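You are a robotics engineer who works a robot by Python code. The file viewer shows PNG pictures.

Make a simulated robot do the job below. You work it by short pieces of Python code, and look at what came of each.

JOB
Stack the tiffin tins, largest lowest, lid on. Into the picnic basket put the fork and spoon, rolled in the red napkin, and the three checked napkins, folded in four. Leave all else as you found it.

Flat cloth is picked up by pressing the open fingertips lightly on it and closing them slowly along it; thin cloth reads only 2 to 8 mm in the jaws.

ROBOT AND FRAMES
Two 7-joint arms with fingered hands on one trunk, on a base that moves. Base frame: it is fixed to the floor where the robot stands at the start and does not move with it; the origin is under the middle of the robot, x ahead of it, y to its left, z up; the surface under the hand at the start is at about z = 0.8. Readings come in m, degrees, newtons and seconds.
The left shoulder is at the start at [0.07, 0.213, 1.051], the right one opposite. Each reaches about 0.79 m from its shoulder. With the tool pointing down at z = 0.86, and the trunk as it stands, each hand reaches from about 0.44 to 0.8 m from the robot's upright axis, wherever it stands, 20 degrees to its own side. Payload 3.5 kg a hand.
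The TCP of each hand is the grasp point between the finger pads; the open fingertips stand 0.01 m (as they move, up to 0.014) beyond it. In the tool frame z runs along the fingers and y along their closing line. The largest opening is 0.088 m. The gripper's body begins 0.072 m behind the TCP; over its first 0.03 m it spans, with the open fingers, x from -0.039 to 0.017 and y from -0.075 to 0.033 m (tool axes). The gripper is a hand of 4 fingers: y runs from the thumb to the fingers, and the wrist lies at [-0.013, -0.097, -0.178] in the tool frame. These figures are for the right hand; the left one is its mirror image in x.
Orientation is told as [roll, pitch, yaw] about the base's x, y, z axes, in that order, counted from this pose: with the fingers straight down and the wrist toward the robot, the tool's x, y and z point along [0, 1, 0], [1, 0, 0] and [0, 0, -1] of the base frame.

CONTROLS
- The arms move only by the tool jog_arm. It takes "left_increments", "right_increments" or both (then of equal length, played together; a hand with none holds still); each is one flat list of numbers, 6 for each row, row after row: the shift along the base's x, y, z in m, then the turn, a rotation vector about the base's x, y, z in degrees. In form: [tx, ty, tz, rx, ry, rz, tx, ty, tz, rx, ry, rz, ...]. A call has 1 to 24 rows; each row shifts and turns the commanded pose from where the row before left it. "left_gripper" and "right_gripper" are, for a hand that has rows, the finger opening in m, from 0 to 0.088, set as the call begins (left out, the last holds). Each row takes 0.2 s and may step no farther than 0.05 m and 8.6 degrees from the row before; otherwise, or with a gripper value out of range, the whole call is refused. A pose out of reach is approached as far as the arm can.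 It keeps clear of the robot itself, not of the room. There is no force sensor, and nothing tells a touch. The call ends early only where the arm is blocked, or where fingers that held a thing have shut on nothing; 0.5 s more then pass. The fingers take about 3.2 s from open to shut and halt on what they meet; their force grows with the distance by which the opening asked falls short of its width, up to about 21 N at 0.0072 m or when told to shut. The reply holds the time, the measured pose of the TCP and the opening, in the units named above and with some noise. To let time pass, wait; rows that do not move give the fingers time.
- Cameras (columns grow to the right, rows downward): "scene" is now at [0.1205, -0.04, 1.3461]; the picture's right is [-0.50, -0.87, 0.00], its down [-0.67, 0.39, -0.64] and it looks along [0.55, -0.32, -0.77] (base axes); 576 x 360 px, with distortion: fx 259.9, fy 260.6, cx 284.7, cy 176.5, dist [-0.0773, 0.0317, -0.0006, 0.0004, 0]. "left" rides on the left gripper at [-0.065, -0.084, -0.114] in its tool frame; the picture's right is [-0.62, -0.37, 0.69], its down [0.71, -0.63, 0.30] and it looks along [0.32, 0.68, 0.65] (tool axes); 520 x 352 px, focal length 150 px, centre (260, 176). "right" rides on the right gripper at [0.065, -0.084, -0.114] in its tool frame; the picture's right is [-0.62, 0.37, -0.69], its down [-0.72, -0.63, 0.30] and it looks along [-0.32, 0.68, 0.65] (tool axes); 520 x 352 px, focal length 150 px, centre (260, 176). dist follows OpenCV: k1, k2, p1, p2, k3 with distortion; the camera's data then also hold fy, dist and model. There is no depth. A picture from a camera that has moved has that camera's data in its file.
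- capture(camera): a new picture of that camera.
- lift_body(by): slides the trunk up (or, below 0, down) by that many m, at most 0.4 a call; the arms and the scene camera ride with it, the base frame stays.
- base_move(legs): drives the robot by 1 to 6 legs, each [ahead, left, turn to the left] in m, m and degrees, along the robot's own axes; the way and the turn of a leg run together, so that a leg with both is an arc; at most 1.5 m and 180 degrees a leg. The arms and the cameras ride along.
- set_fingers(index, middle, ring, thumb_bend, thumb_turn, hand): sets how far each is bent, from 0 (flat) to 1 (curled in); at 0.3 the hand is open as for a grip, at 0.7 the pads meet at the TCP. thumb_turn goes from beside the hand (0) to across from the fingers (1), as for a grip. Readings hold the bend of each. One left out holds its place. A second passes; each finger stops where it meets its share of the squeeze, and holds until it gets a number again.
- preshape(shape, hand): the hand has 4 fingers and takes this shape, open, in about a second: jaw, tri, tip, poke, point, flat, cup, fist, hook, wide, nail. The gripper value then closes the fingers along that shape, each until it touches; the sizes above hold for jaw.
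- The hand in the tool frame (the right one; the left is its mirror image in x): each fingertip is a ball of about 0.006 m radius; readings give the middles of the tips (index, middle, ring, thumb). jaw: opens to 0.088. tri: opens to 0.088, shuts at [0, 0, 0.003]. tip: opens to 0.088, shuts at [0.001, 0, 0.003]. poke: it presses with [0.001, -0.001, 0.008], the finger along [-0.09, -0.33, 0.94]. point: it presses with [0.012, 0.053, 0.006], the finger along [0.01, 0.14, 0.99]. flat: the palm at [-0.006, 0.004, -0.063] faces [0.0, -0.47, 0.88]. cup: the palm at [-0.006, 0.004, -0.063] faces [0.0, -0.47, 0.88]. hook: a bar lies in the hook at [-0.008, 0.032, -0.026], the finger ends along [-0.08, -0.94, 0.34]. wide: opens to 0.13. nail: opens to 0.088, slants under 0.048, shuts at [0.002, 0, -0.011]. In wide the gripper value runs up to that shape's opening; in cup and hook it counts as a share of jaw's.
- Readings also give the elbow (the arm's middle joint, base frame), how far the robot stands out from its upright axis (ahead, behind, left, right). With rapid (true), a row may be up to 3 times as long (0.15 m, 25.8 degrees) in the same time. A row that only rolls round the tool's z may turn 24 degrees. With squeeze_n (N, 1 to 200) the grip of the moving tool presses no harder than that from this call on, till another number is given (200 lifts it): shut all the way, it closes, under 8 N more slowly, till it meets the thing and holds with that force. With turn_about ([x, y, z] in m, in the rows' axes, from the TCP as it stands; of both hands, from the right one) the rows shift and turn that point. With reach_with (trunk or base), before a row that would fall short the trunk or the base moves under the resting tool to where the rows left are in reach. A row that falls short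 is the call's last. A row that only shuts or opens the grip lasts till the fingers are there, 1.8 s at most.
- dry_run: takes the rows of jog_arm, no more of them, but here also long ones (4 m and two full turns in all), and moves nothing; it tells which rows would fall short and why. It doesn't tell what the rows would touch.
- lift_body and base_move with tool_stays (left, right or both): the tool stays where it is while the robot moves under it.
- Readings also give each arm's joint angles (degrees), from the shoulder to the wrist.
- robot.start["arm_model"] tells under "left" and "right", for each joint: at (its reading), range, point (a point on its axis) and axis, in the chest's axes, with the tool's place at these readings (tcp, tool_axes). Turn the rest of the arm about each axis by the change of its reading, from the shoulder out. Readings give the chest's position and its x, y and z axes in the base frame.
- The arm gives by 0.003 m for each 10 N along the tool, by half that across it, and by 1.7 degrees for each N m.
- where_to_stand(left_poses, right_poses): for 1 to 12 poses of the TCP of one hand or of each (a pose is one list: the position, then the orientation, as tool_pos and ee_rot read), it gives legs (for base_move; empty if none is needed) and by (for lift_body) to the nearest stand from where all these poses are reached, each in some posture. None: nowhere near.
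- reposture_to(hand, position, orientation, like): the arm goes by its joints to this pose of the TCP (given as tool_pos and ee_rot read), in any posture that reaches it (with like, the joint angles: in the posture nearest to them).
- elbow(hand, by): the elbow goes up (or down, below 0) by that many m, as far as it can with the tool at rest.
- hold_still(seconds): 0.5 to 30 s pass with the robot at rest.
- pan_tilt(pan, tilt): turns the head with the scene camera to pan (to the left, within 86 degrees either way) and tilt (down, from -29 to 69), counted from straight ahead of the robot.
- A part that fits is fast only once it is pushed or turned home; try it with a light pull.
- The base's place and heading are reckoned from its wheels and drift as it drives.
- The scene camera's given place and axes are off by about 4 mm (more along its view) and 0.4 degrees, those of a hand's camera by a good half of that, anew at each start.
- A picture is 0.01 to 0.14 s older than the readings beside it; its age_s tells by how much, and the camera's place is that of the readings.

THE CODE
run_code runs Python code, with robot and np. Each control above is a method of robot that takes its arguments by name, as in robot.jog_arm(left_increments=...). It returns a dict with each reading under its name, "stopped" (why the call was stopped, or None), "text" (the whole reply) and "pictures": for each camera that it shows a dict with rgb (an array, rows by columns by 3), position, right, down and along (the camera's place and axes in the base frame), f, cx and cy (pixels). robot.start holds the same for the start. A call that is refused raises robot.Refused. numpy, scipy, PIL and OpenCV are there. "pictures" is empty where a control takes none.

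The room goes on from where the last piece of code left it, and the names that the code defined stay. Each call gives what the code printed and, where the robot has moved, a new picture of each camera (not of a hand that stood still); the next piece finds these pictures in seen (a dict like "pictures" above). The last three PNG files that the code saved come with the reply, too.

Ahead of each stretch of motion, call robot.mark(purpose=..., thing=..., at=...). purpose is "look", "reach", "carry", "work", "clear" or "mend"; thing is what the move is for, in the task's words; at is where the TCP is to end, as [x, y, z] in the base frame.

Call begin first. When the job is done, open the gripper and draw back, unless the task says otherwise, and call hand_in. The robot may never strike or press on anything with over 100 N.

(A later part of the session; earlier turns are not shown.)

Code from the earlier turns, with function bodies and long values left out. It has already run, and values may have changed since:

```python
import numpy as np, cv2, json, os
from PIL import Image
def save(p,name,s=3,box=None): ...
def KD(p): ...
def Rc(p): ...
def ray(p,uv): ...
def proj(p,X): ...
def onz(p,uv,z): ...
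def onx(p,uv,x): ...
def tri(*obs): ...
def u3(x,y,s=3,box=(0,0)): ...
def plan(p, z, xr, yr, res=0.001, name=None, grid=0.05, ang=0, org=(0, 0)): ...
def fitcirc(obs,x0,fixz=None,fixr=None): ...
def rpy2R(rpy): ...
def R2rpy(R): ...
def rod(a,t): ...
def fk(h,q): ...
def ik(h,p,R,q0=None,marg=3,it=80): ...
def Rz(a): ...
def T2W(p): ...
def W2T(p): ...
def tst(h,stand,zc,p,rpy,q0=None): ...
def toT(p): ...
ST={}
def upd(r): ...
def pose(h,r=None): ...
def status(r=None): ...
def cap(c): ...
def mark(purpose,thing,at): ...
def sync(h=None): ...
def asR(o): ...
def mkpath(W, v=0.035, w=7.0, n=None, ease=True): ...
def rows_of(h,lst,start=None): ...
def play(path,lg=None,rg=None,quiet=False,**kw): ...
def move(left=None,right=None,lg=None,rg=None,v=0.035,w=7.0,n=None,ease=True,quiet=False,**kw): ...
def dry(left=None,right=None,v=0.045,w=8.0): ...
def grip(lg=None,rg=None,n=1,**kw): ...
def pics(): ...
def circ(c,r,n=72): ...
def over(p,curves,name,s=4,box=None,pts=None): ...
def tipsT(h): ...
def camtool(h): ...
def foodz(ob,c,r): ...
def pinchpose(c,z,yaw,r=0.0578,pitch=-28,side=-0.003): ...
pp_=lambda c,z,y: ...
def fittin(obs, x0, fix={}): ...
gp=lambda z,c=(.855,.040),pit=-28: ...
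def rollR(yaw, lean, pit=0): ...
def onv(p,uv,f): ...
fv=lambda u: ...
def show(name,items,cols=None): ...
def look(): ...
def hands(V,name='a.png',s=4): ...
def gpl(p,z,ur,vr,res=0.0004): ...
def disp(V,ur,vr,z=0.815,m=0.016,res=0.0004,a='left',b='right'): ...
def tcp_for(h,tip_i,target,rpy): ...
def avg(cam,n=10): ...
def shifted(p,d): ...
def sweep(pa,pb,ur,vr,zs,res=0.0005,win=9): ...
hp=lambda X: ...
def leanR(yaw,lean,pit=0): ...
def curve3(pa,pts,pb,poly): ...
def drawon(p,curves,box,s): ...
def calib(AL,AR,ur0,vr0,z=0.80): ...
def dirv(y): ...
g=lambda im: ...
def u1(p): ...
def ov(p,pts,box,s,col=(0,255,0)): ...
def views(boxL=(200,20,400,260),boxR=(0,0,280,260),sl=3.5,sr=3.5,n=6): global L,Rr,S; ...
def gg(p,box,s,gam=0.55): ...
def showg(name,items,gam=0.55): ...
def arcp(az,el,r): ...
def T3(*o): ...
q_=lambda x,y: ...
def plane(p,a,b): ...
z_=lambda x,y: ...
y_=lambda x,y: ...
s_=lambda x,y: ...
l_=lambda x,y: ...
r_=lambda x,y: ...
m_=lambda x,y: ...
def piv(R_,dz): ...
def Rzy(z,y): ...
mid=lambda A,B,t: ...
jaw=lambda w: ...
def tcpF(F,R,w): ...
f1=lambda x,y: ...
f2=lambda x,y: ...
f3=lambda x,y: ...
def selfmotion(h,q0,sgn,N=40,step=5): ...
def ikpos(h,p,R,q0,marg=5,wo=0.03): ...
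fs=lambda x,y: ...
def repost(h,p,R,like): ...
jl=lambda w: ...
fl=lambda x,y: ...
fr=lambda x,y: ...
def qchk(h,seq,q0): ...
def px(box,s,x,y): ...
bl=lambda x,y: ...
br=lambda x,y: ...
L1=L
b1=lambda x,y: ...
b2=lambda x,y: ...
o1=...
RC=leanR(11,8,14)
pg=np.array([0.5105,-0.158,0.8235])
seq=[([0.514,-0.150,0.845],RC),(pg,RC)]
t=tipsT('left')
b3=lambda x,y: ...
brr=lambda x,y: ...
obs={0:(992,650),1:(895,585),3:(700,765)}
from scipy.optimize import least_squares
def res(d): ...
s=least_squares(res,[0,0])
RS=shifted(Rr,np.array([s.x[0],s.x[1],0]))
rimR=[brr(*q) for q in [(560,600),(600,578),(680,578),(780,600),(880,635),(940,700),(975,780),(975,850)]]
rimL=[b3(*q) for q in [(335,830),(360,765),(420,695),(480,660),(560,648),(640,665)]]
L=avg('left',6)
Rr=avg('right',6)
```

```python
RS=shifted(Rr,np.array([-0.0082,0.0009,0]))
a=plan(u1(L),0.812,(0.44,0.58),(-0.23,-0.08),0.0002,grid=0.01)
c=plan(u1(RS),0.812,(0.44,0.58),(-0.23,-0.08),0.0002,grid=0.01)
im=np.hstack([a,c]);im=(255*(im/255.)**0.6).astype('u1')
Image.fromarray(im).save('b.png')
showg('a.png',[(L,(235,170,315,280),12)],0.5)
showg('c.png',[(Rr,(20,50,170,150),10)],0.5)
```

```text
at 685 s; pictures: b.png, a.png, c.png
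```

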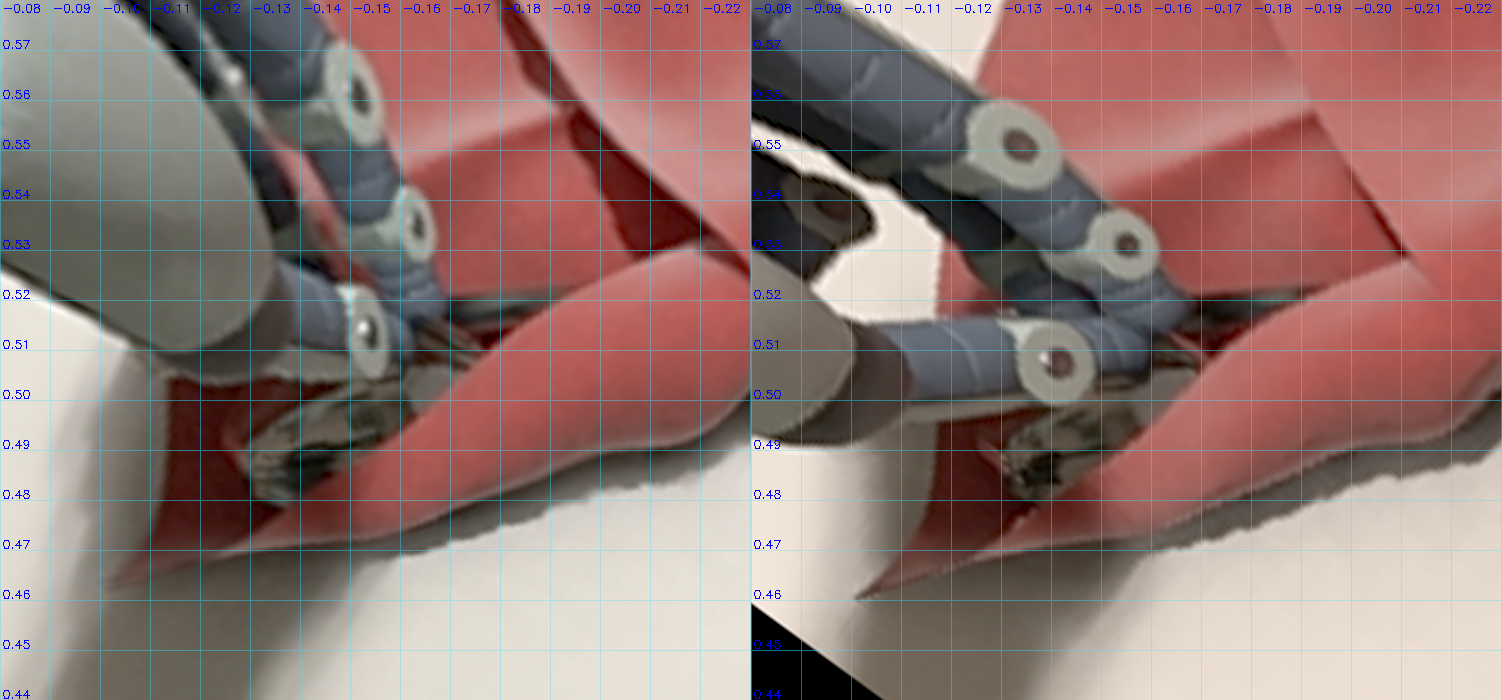

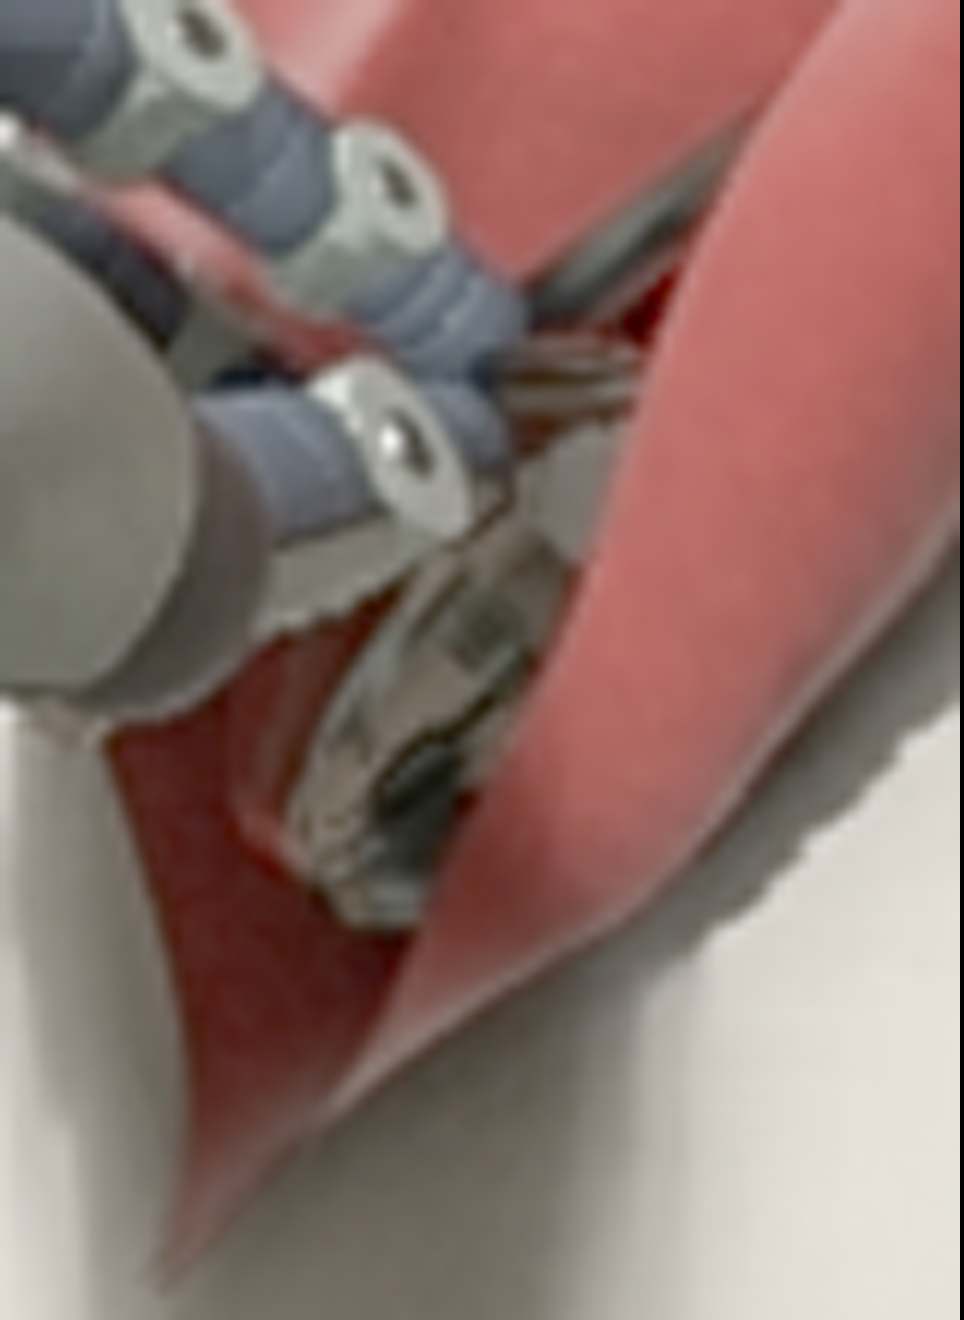

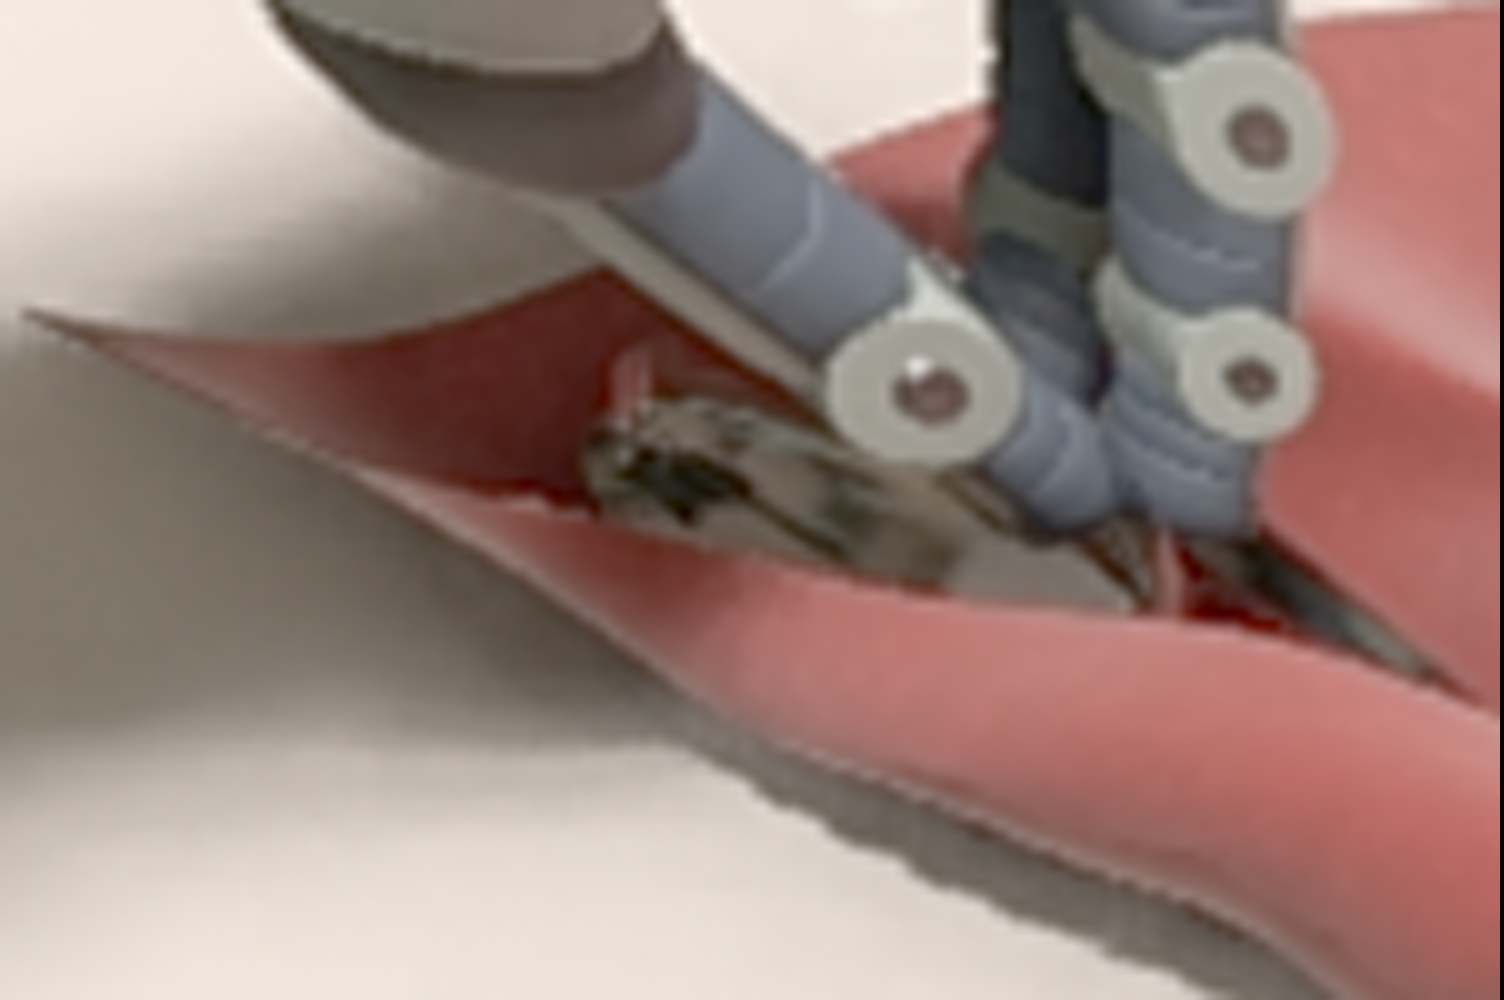

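```python
mark('mend','spoon',[0.499,-0.153,0.818])
move(left=[([0.513,-0.156,0.828],RC),([0.5,-0.154,0.828],RC)],v=0.006)
for z in (0.823,0.820,0.817,0.814):
    move(left=[([0.5,-0.154,z],RC)],n=1,ease=False)
    if pose('left')[0][2]-z>0.0009: break
L=avg('left',6);Rr=avg('right',6)
print(tipsT('left'))
showg('a.png',[(L,(220,40,480,280),6)],0.55)
showg('c.png',[(Rr,(20,10,290,240),6)],0.55)
```

```text
left rows 5 at [ 0.5001 -0.1526  0.8273] [-8.  13.8  9.2] w 0.0 err [ 0.1  1.4 -0.7] 0.3 t 686.1
left rows 1 at [ 0.5003 -0.1529  0.8224] [-8.  13.8  9.2] w 0.0 err [ 0.3  1.1 -0.6] 0.3 t 686.7
left rows 1 at [ 0.5004 -0.1534  0.8201] [-8.  13.8  9.2] w 0.0 err [0.4 0.6 0.1] 0.3 t 687.2
left rows 1 at [ 0.5007 -0.1533  0.818 ] [-8.  13.8  9.2] w 0.0 err [0.7 0.7 1. ] 0.3 t 687.7
[[ 0.5062 -0.1583  0.8146]
 [ 0.5032 -0.1462  0.8129]
 [ 0.5047 -0.124   0.8691]
 [ 0.4959 -0.1534  0.8174]]
at 688 s; pictures: scene, left, a.png, c.png
```

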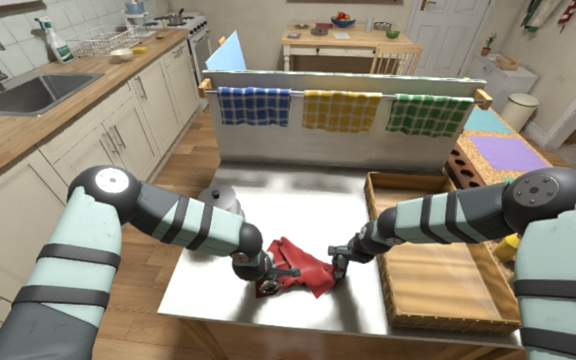

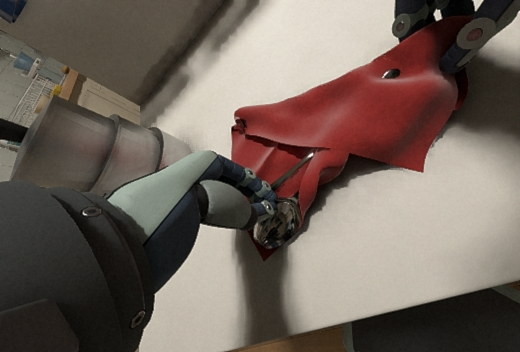

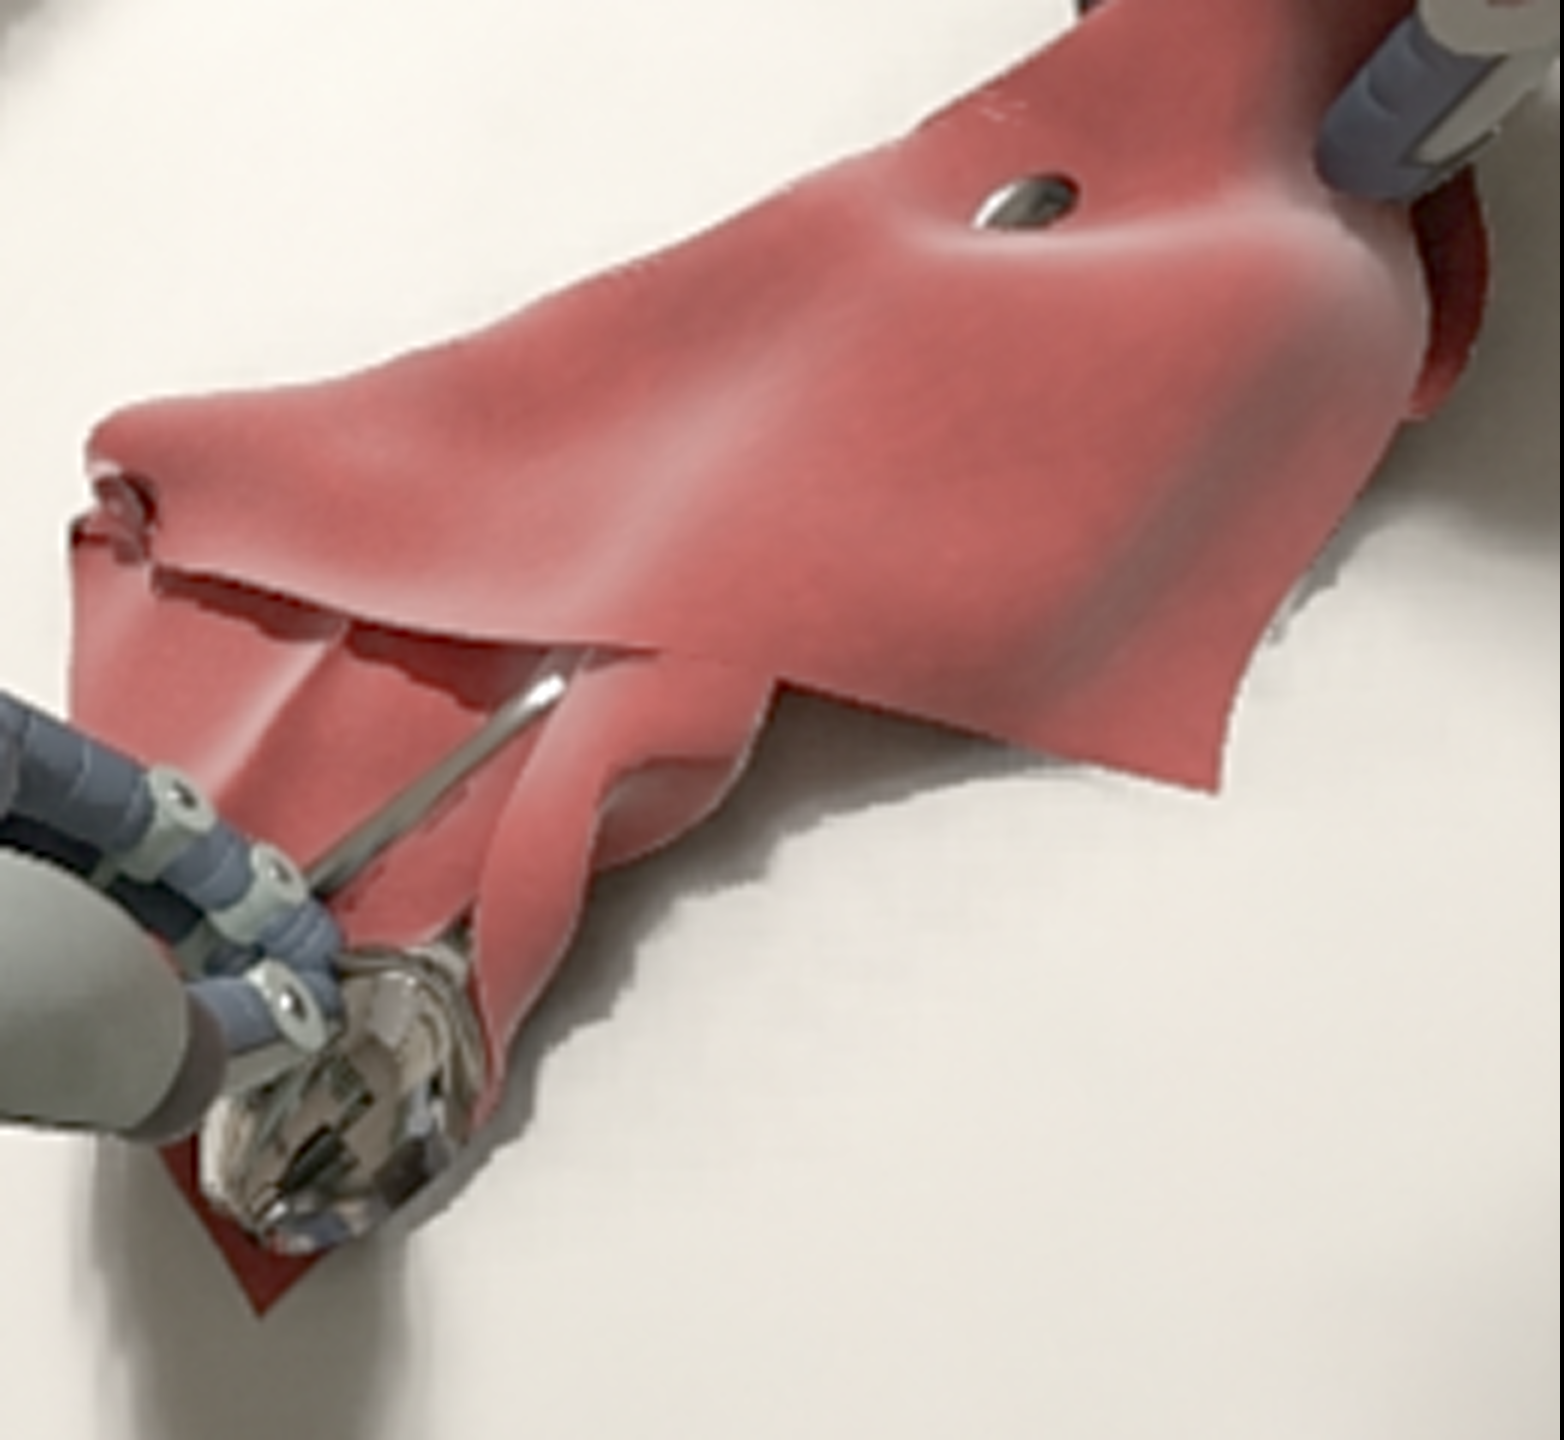

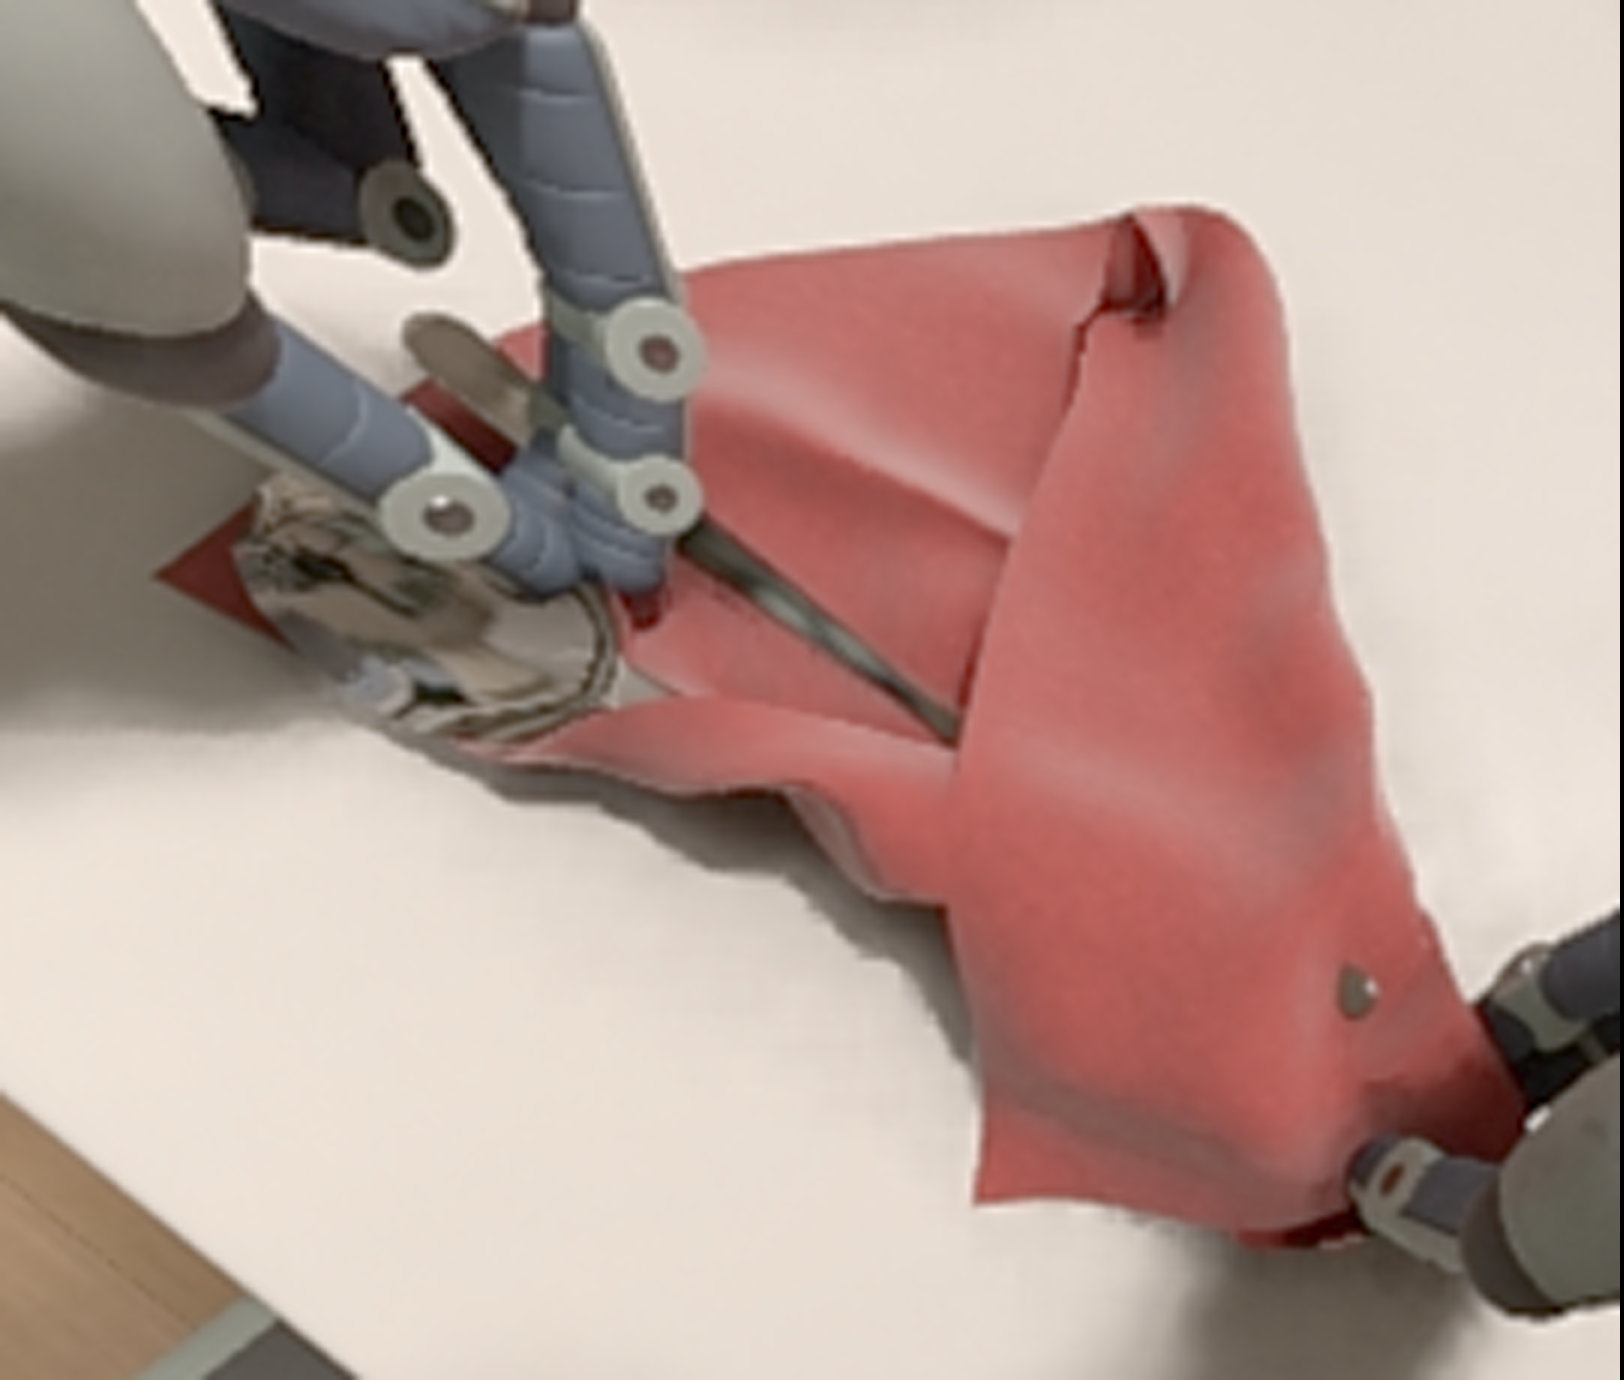

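```python
mark('mend','spoon',[0.503,-0.130,0.823])
move(left=[([0.5,-0.152,0.822],RC),([0.503,-0.130,0.823],RC)],v=0.005)
L=avg('left',6);Rr=avg('right',6)
print(tipsT('left'))
showg('a.png',[(L,(220,40,480,280),6)],0.55)
showg('c.png',[(Rr,(20,10,290,240),6)],0.55)
```

```text
left rows 7 at [ 0.5029 -0.129   0.8224] [-8.  13.9  9.1] w 0.0 err [-0.1  1.  -0.6] 0.2 t 689.8
[[ 0.5075 -0.1342  0.8194]
 [ 0.5054 -0.1198  0.816 ]
 [ 0.507  -0.0997  0.8735]
 [ 0.4982 -0.1292  0.8218]]
at 690 s; pictures: scene, left, a.png, c.png
```

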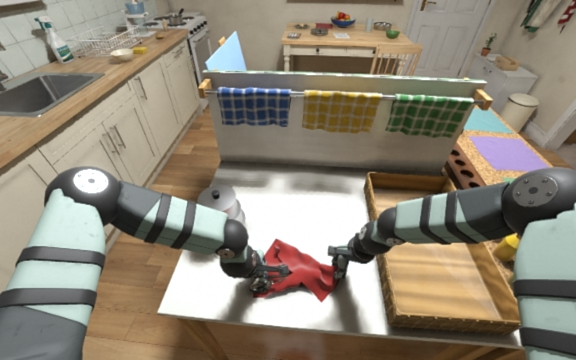

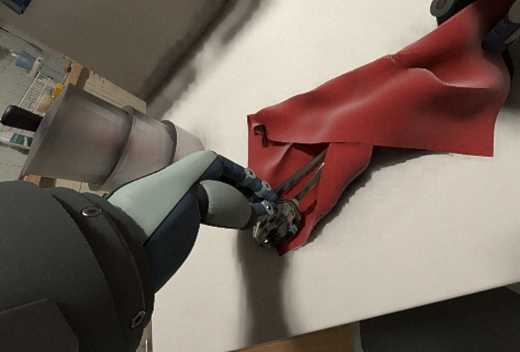

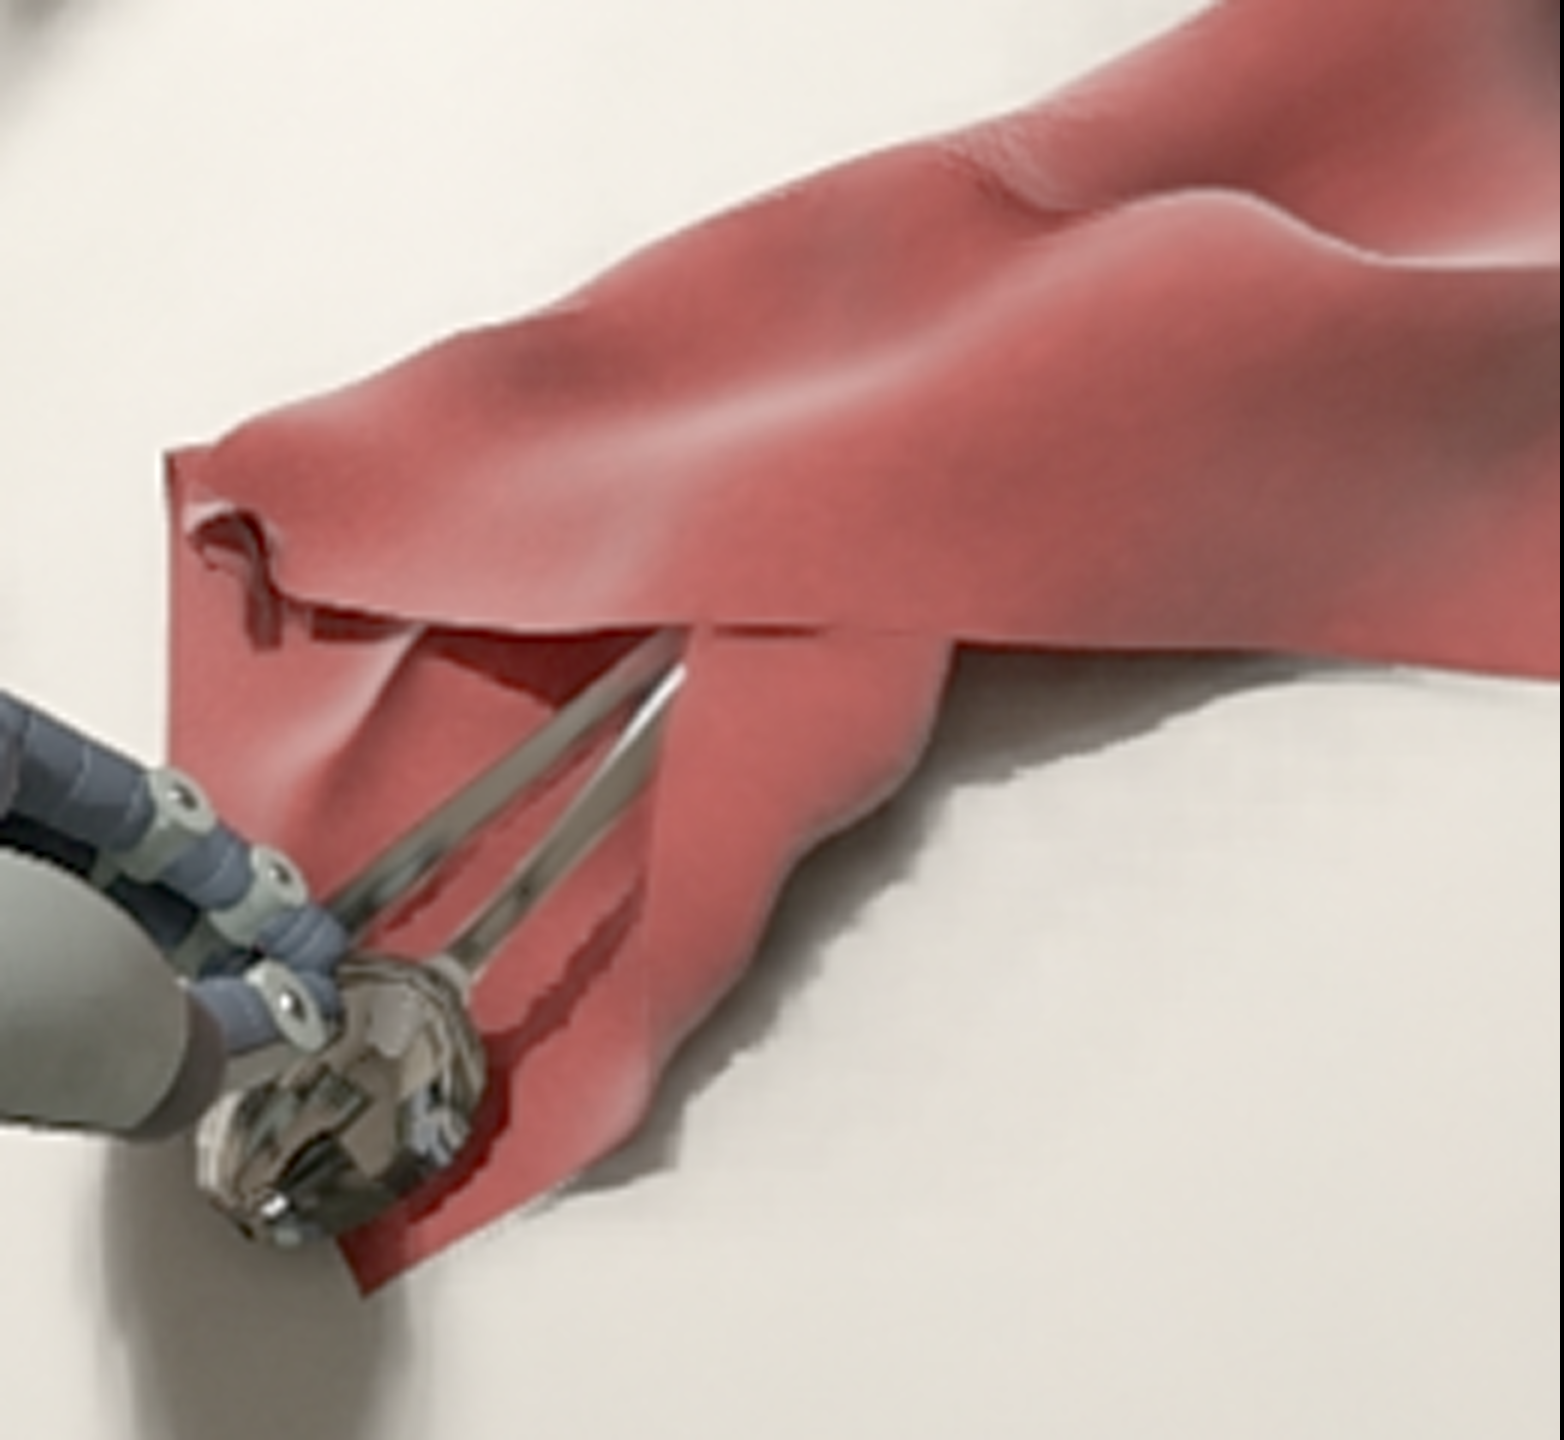

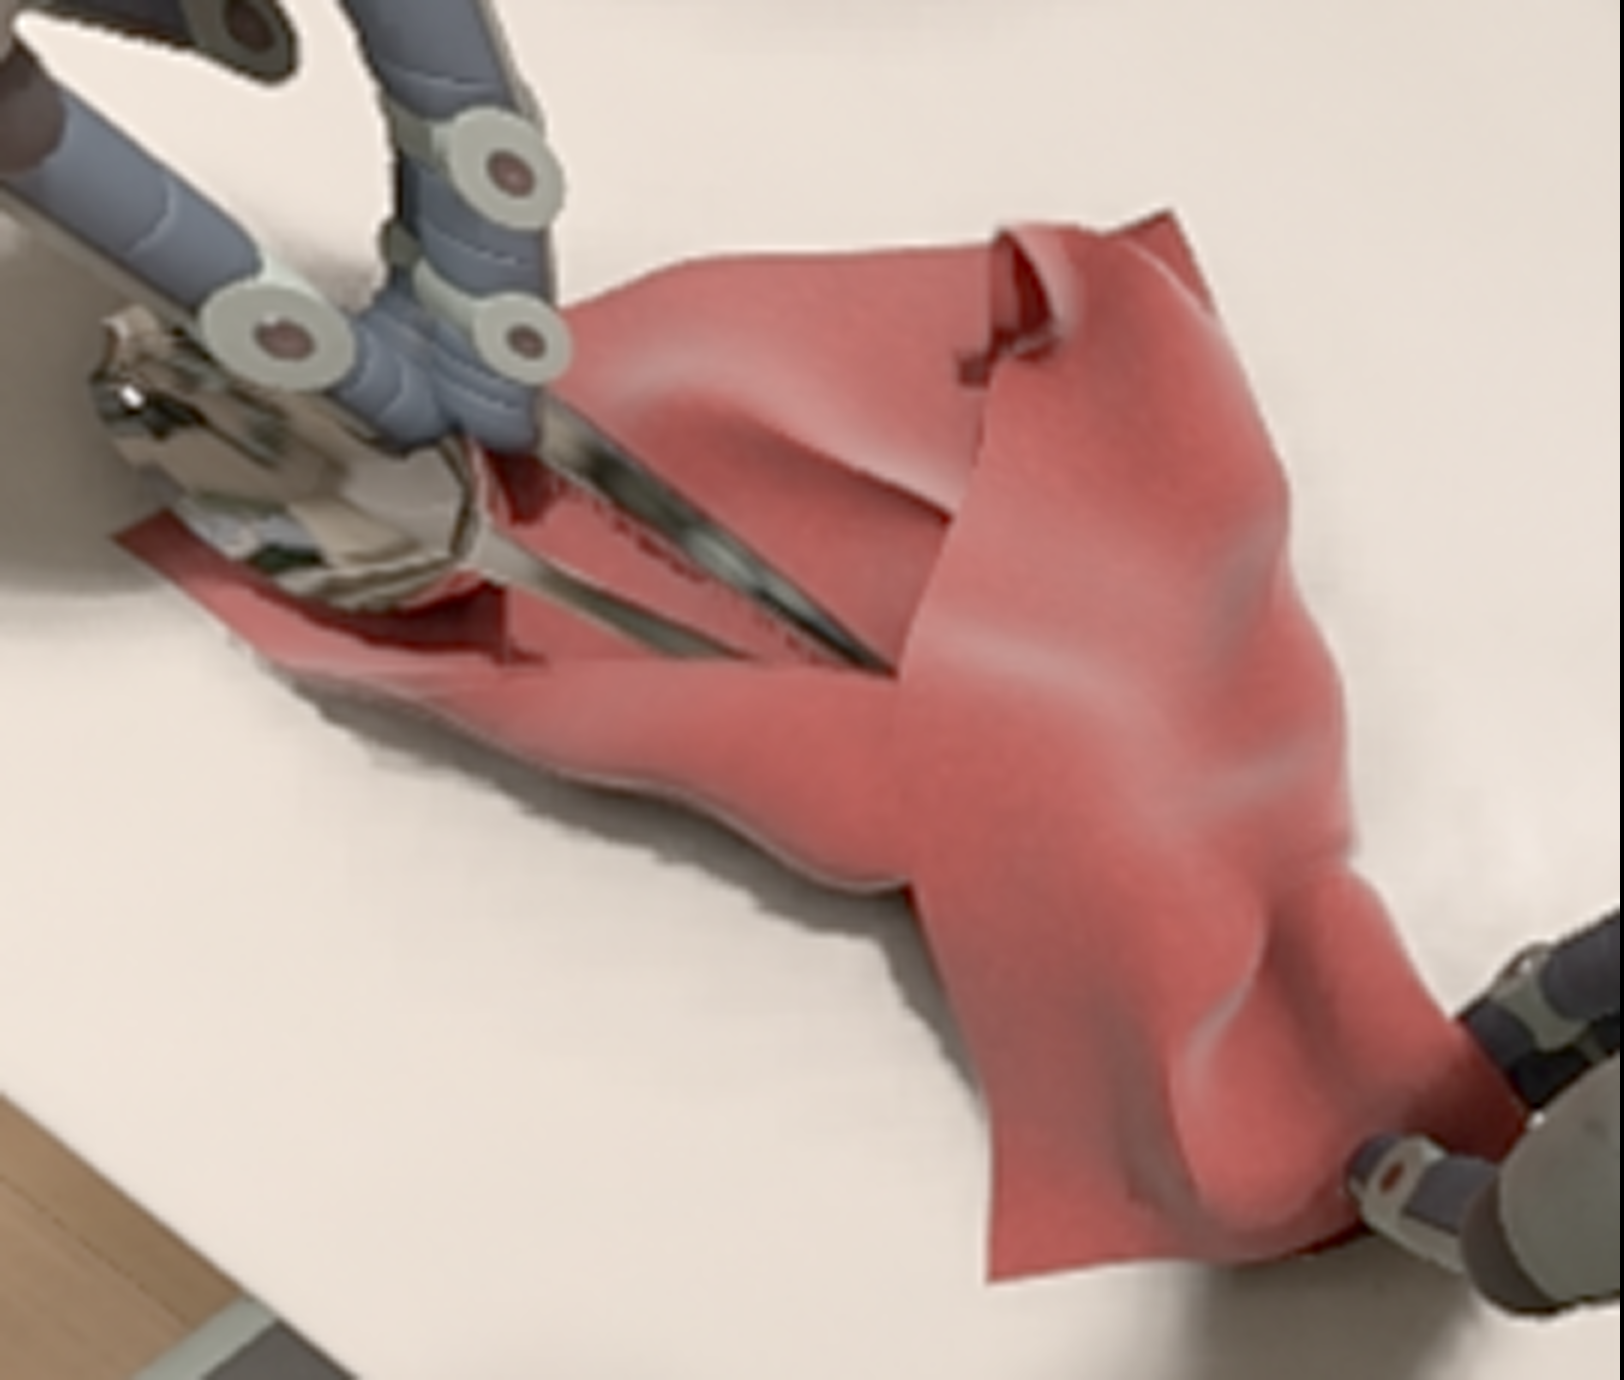

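```python
RS=shifted(Rr,np.array([-0.0082,0.0009,0]))
bl=lambda x,y:(220+x/6-.5,40+y/6-.5)
br=lambda x,y:(20+x/6-.5,10+y/6-.5)
print('neck',tri((L,bl(455,965)),(RS,br(490,555))))
print('bump',tri((L,bl(1210,195)),(RS,br(1190,1090))))
print('far corner',tri((L,bl(165,453)),(RS,br(1170,212))))
print('knot',tri((L,bl(225,510)),(RS,br(1010,232))))
print('near corner',tri((L,bl(363,1297)),(RS,br(112,538))))
print('outer right corner',onz(RS,br(990,1280),0.803))
a=plan(u1(L),0.816,(0.44,0.68),(-0.36,-0.07),0.0003,grid=0.02)
c=plan(u1(RS),0.816,(0.44,0.68),(-0.36,-0.07),0.0003,grid=0.02)
im=np.hstack([a,c]);im=(255*(im/255.)**0.7).astype('u1');Image.fromarray(im).save('b.png')
S=avg('scene',4);showg('a.png',[(S,(220,210,370,320),8)],0.8)
```

```text
neck (array([ 0.4912, -0.1565,  0.8228]), [0.0001, 0.0001])
bump (array([ 0.5113, -0.2822,  0.8378]), [0.0098, 0.0098])
far corner (array([ 0.633 , -0.1527,  0.812 ]), [0.0009, 0.0009])
knot (array([ 0.5856, -0.162 ,  0.8345]), [0.0018, 0.0018])
near corner (array([ 0.4555, -0.1099,  0.8012]), [0.0002, 0.0002])
outer right corner [ 0.459  -0.2849  0.803 ]
at 690 s; pictures: b.png, a.png
```

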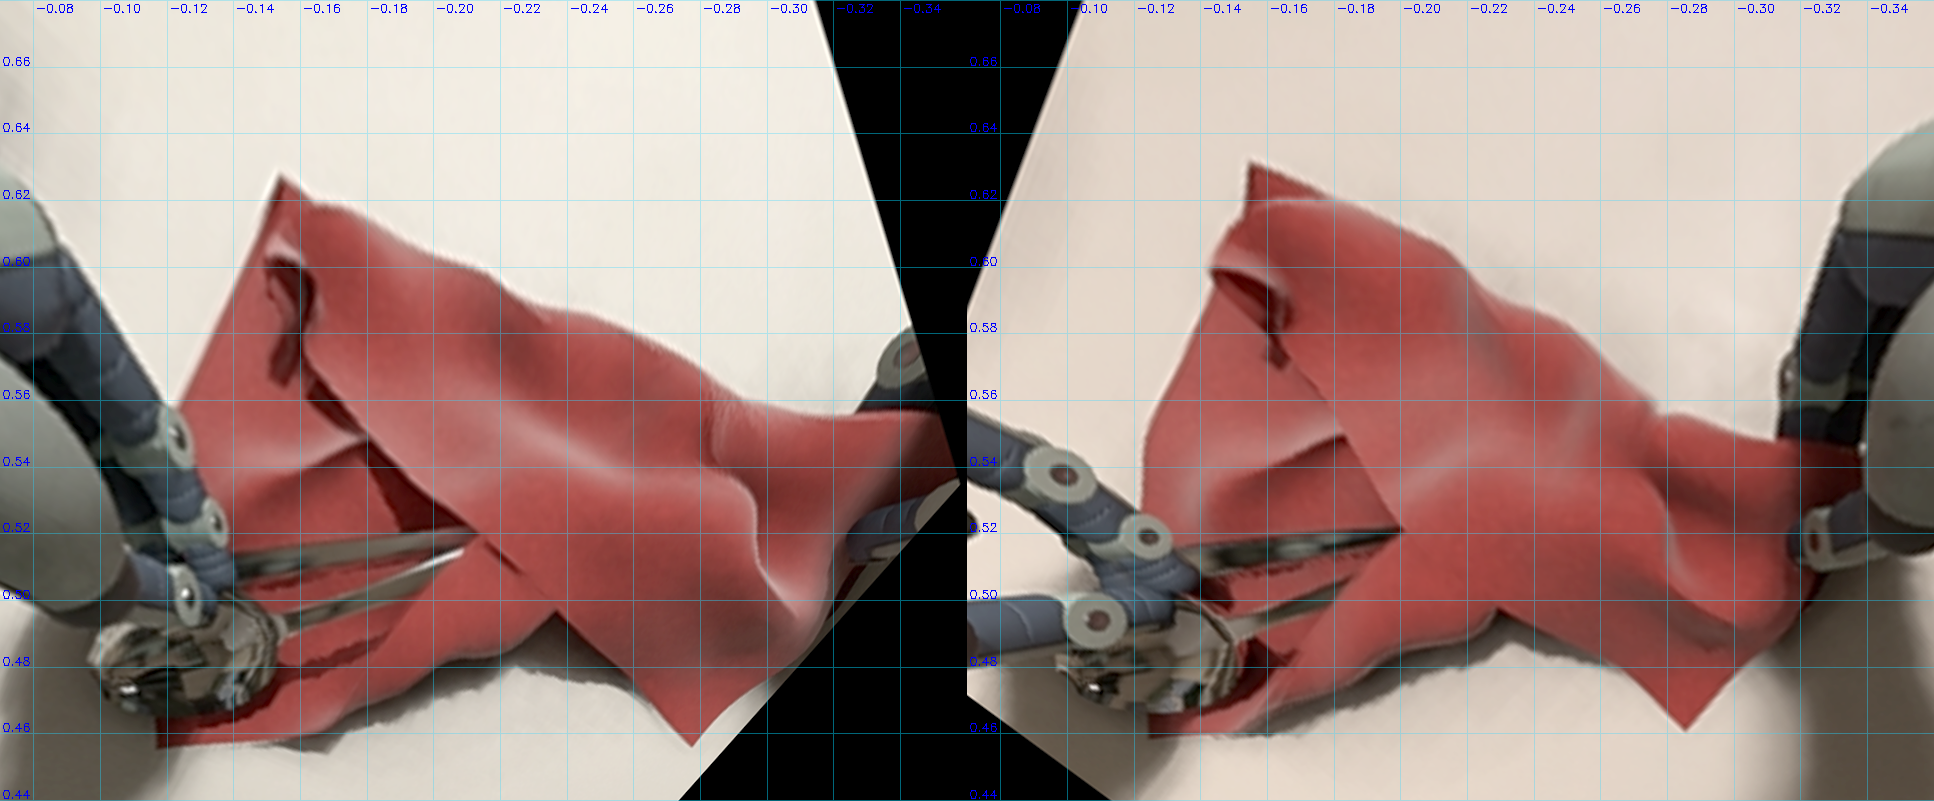

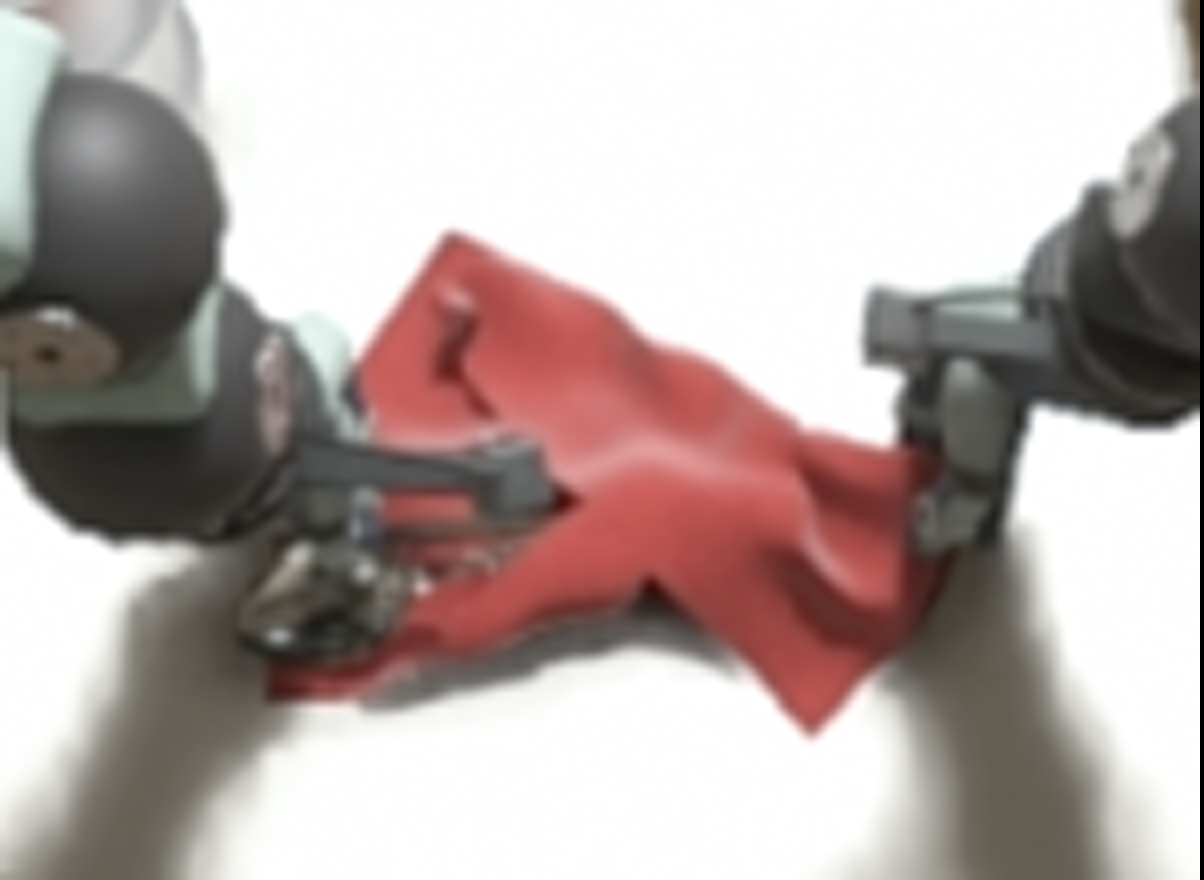

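```python
mark('mend','spoon',[0.499,-0.109,0.829])
move(left=[([0.499,-0.109,0.829],leanR(11,5,14))],v=0.005)
L=avg('left',6);Rr=avg('right',6)
showg('a.png',[(L,(220,20,520,280),5)],0.55)
showg('c.png',[(Rr,(0,0,290,240),6)],0.55)
```

```text
left rows 6 at [ 0.4987 -0.108   0.8288] [-5.2 13.7  9.8] w 0.0 err [-0.3  1.  -0.2] 0.3 t 691.6
at 692 s; pictures: scene, left, a.png, c.png
```

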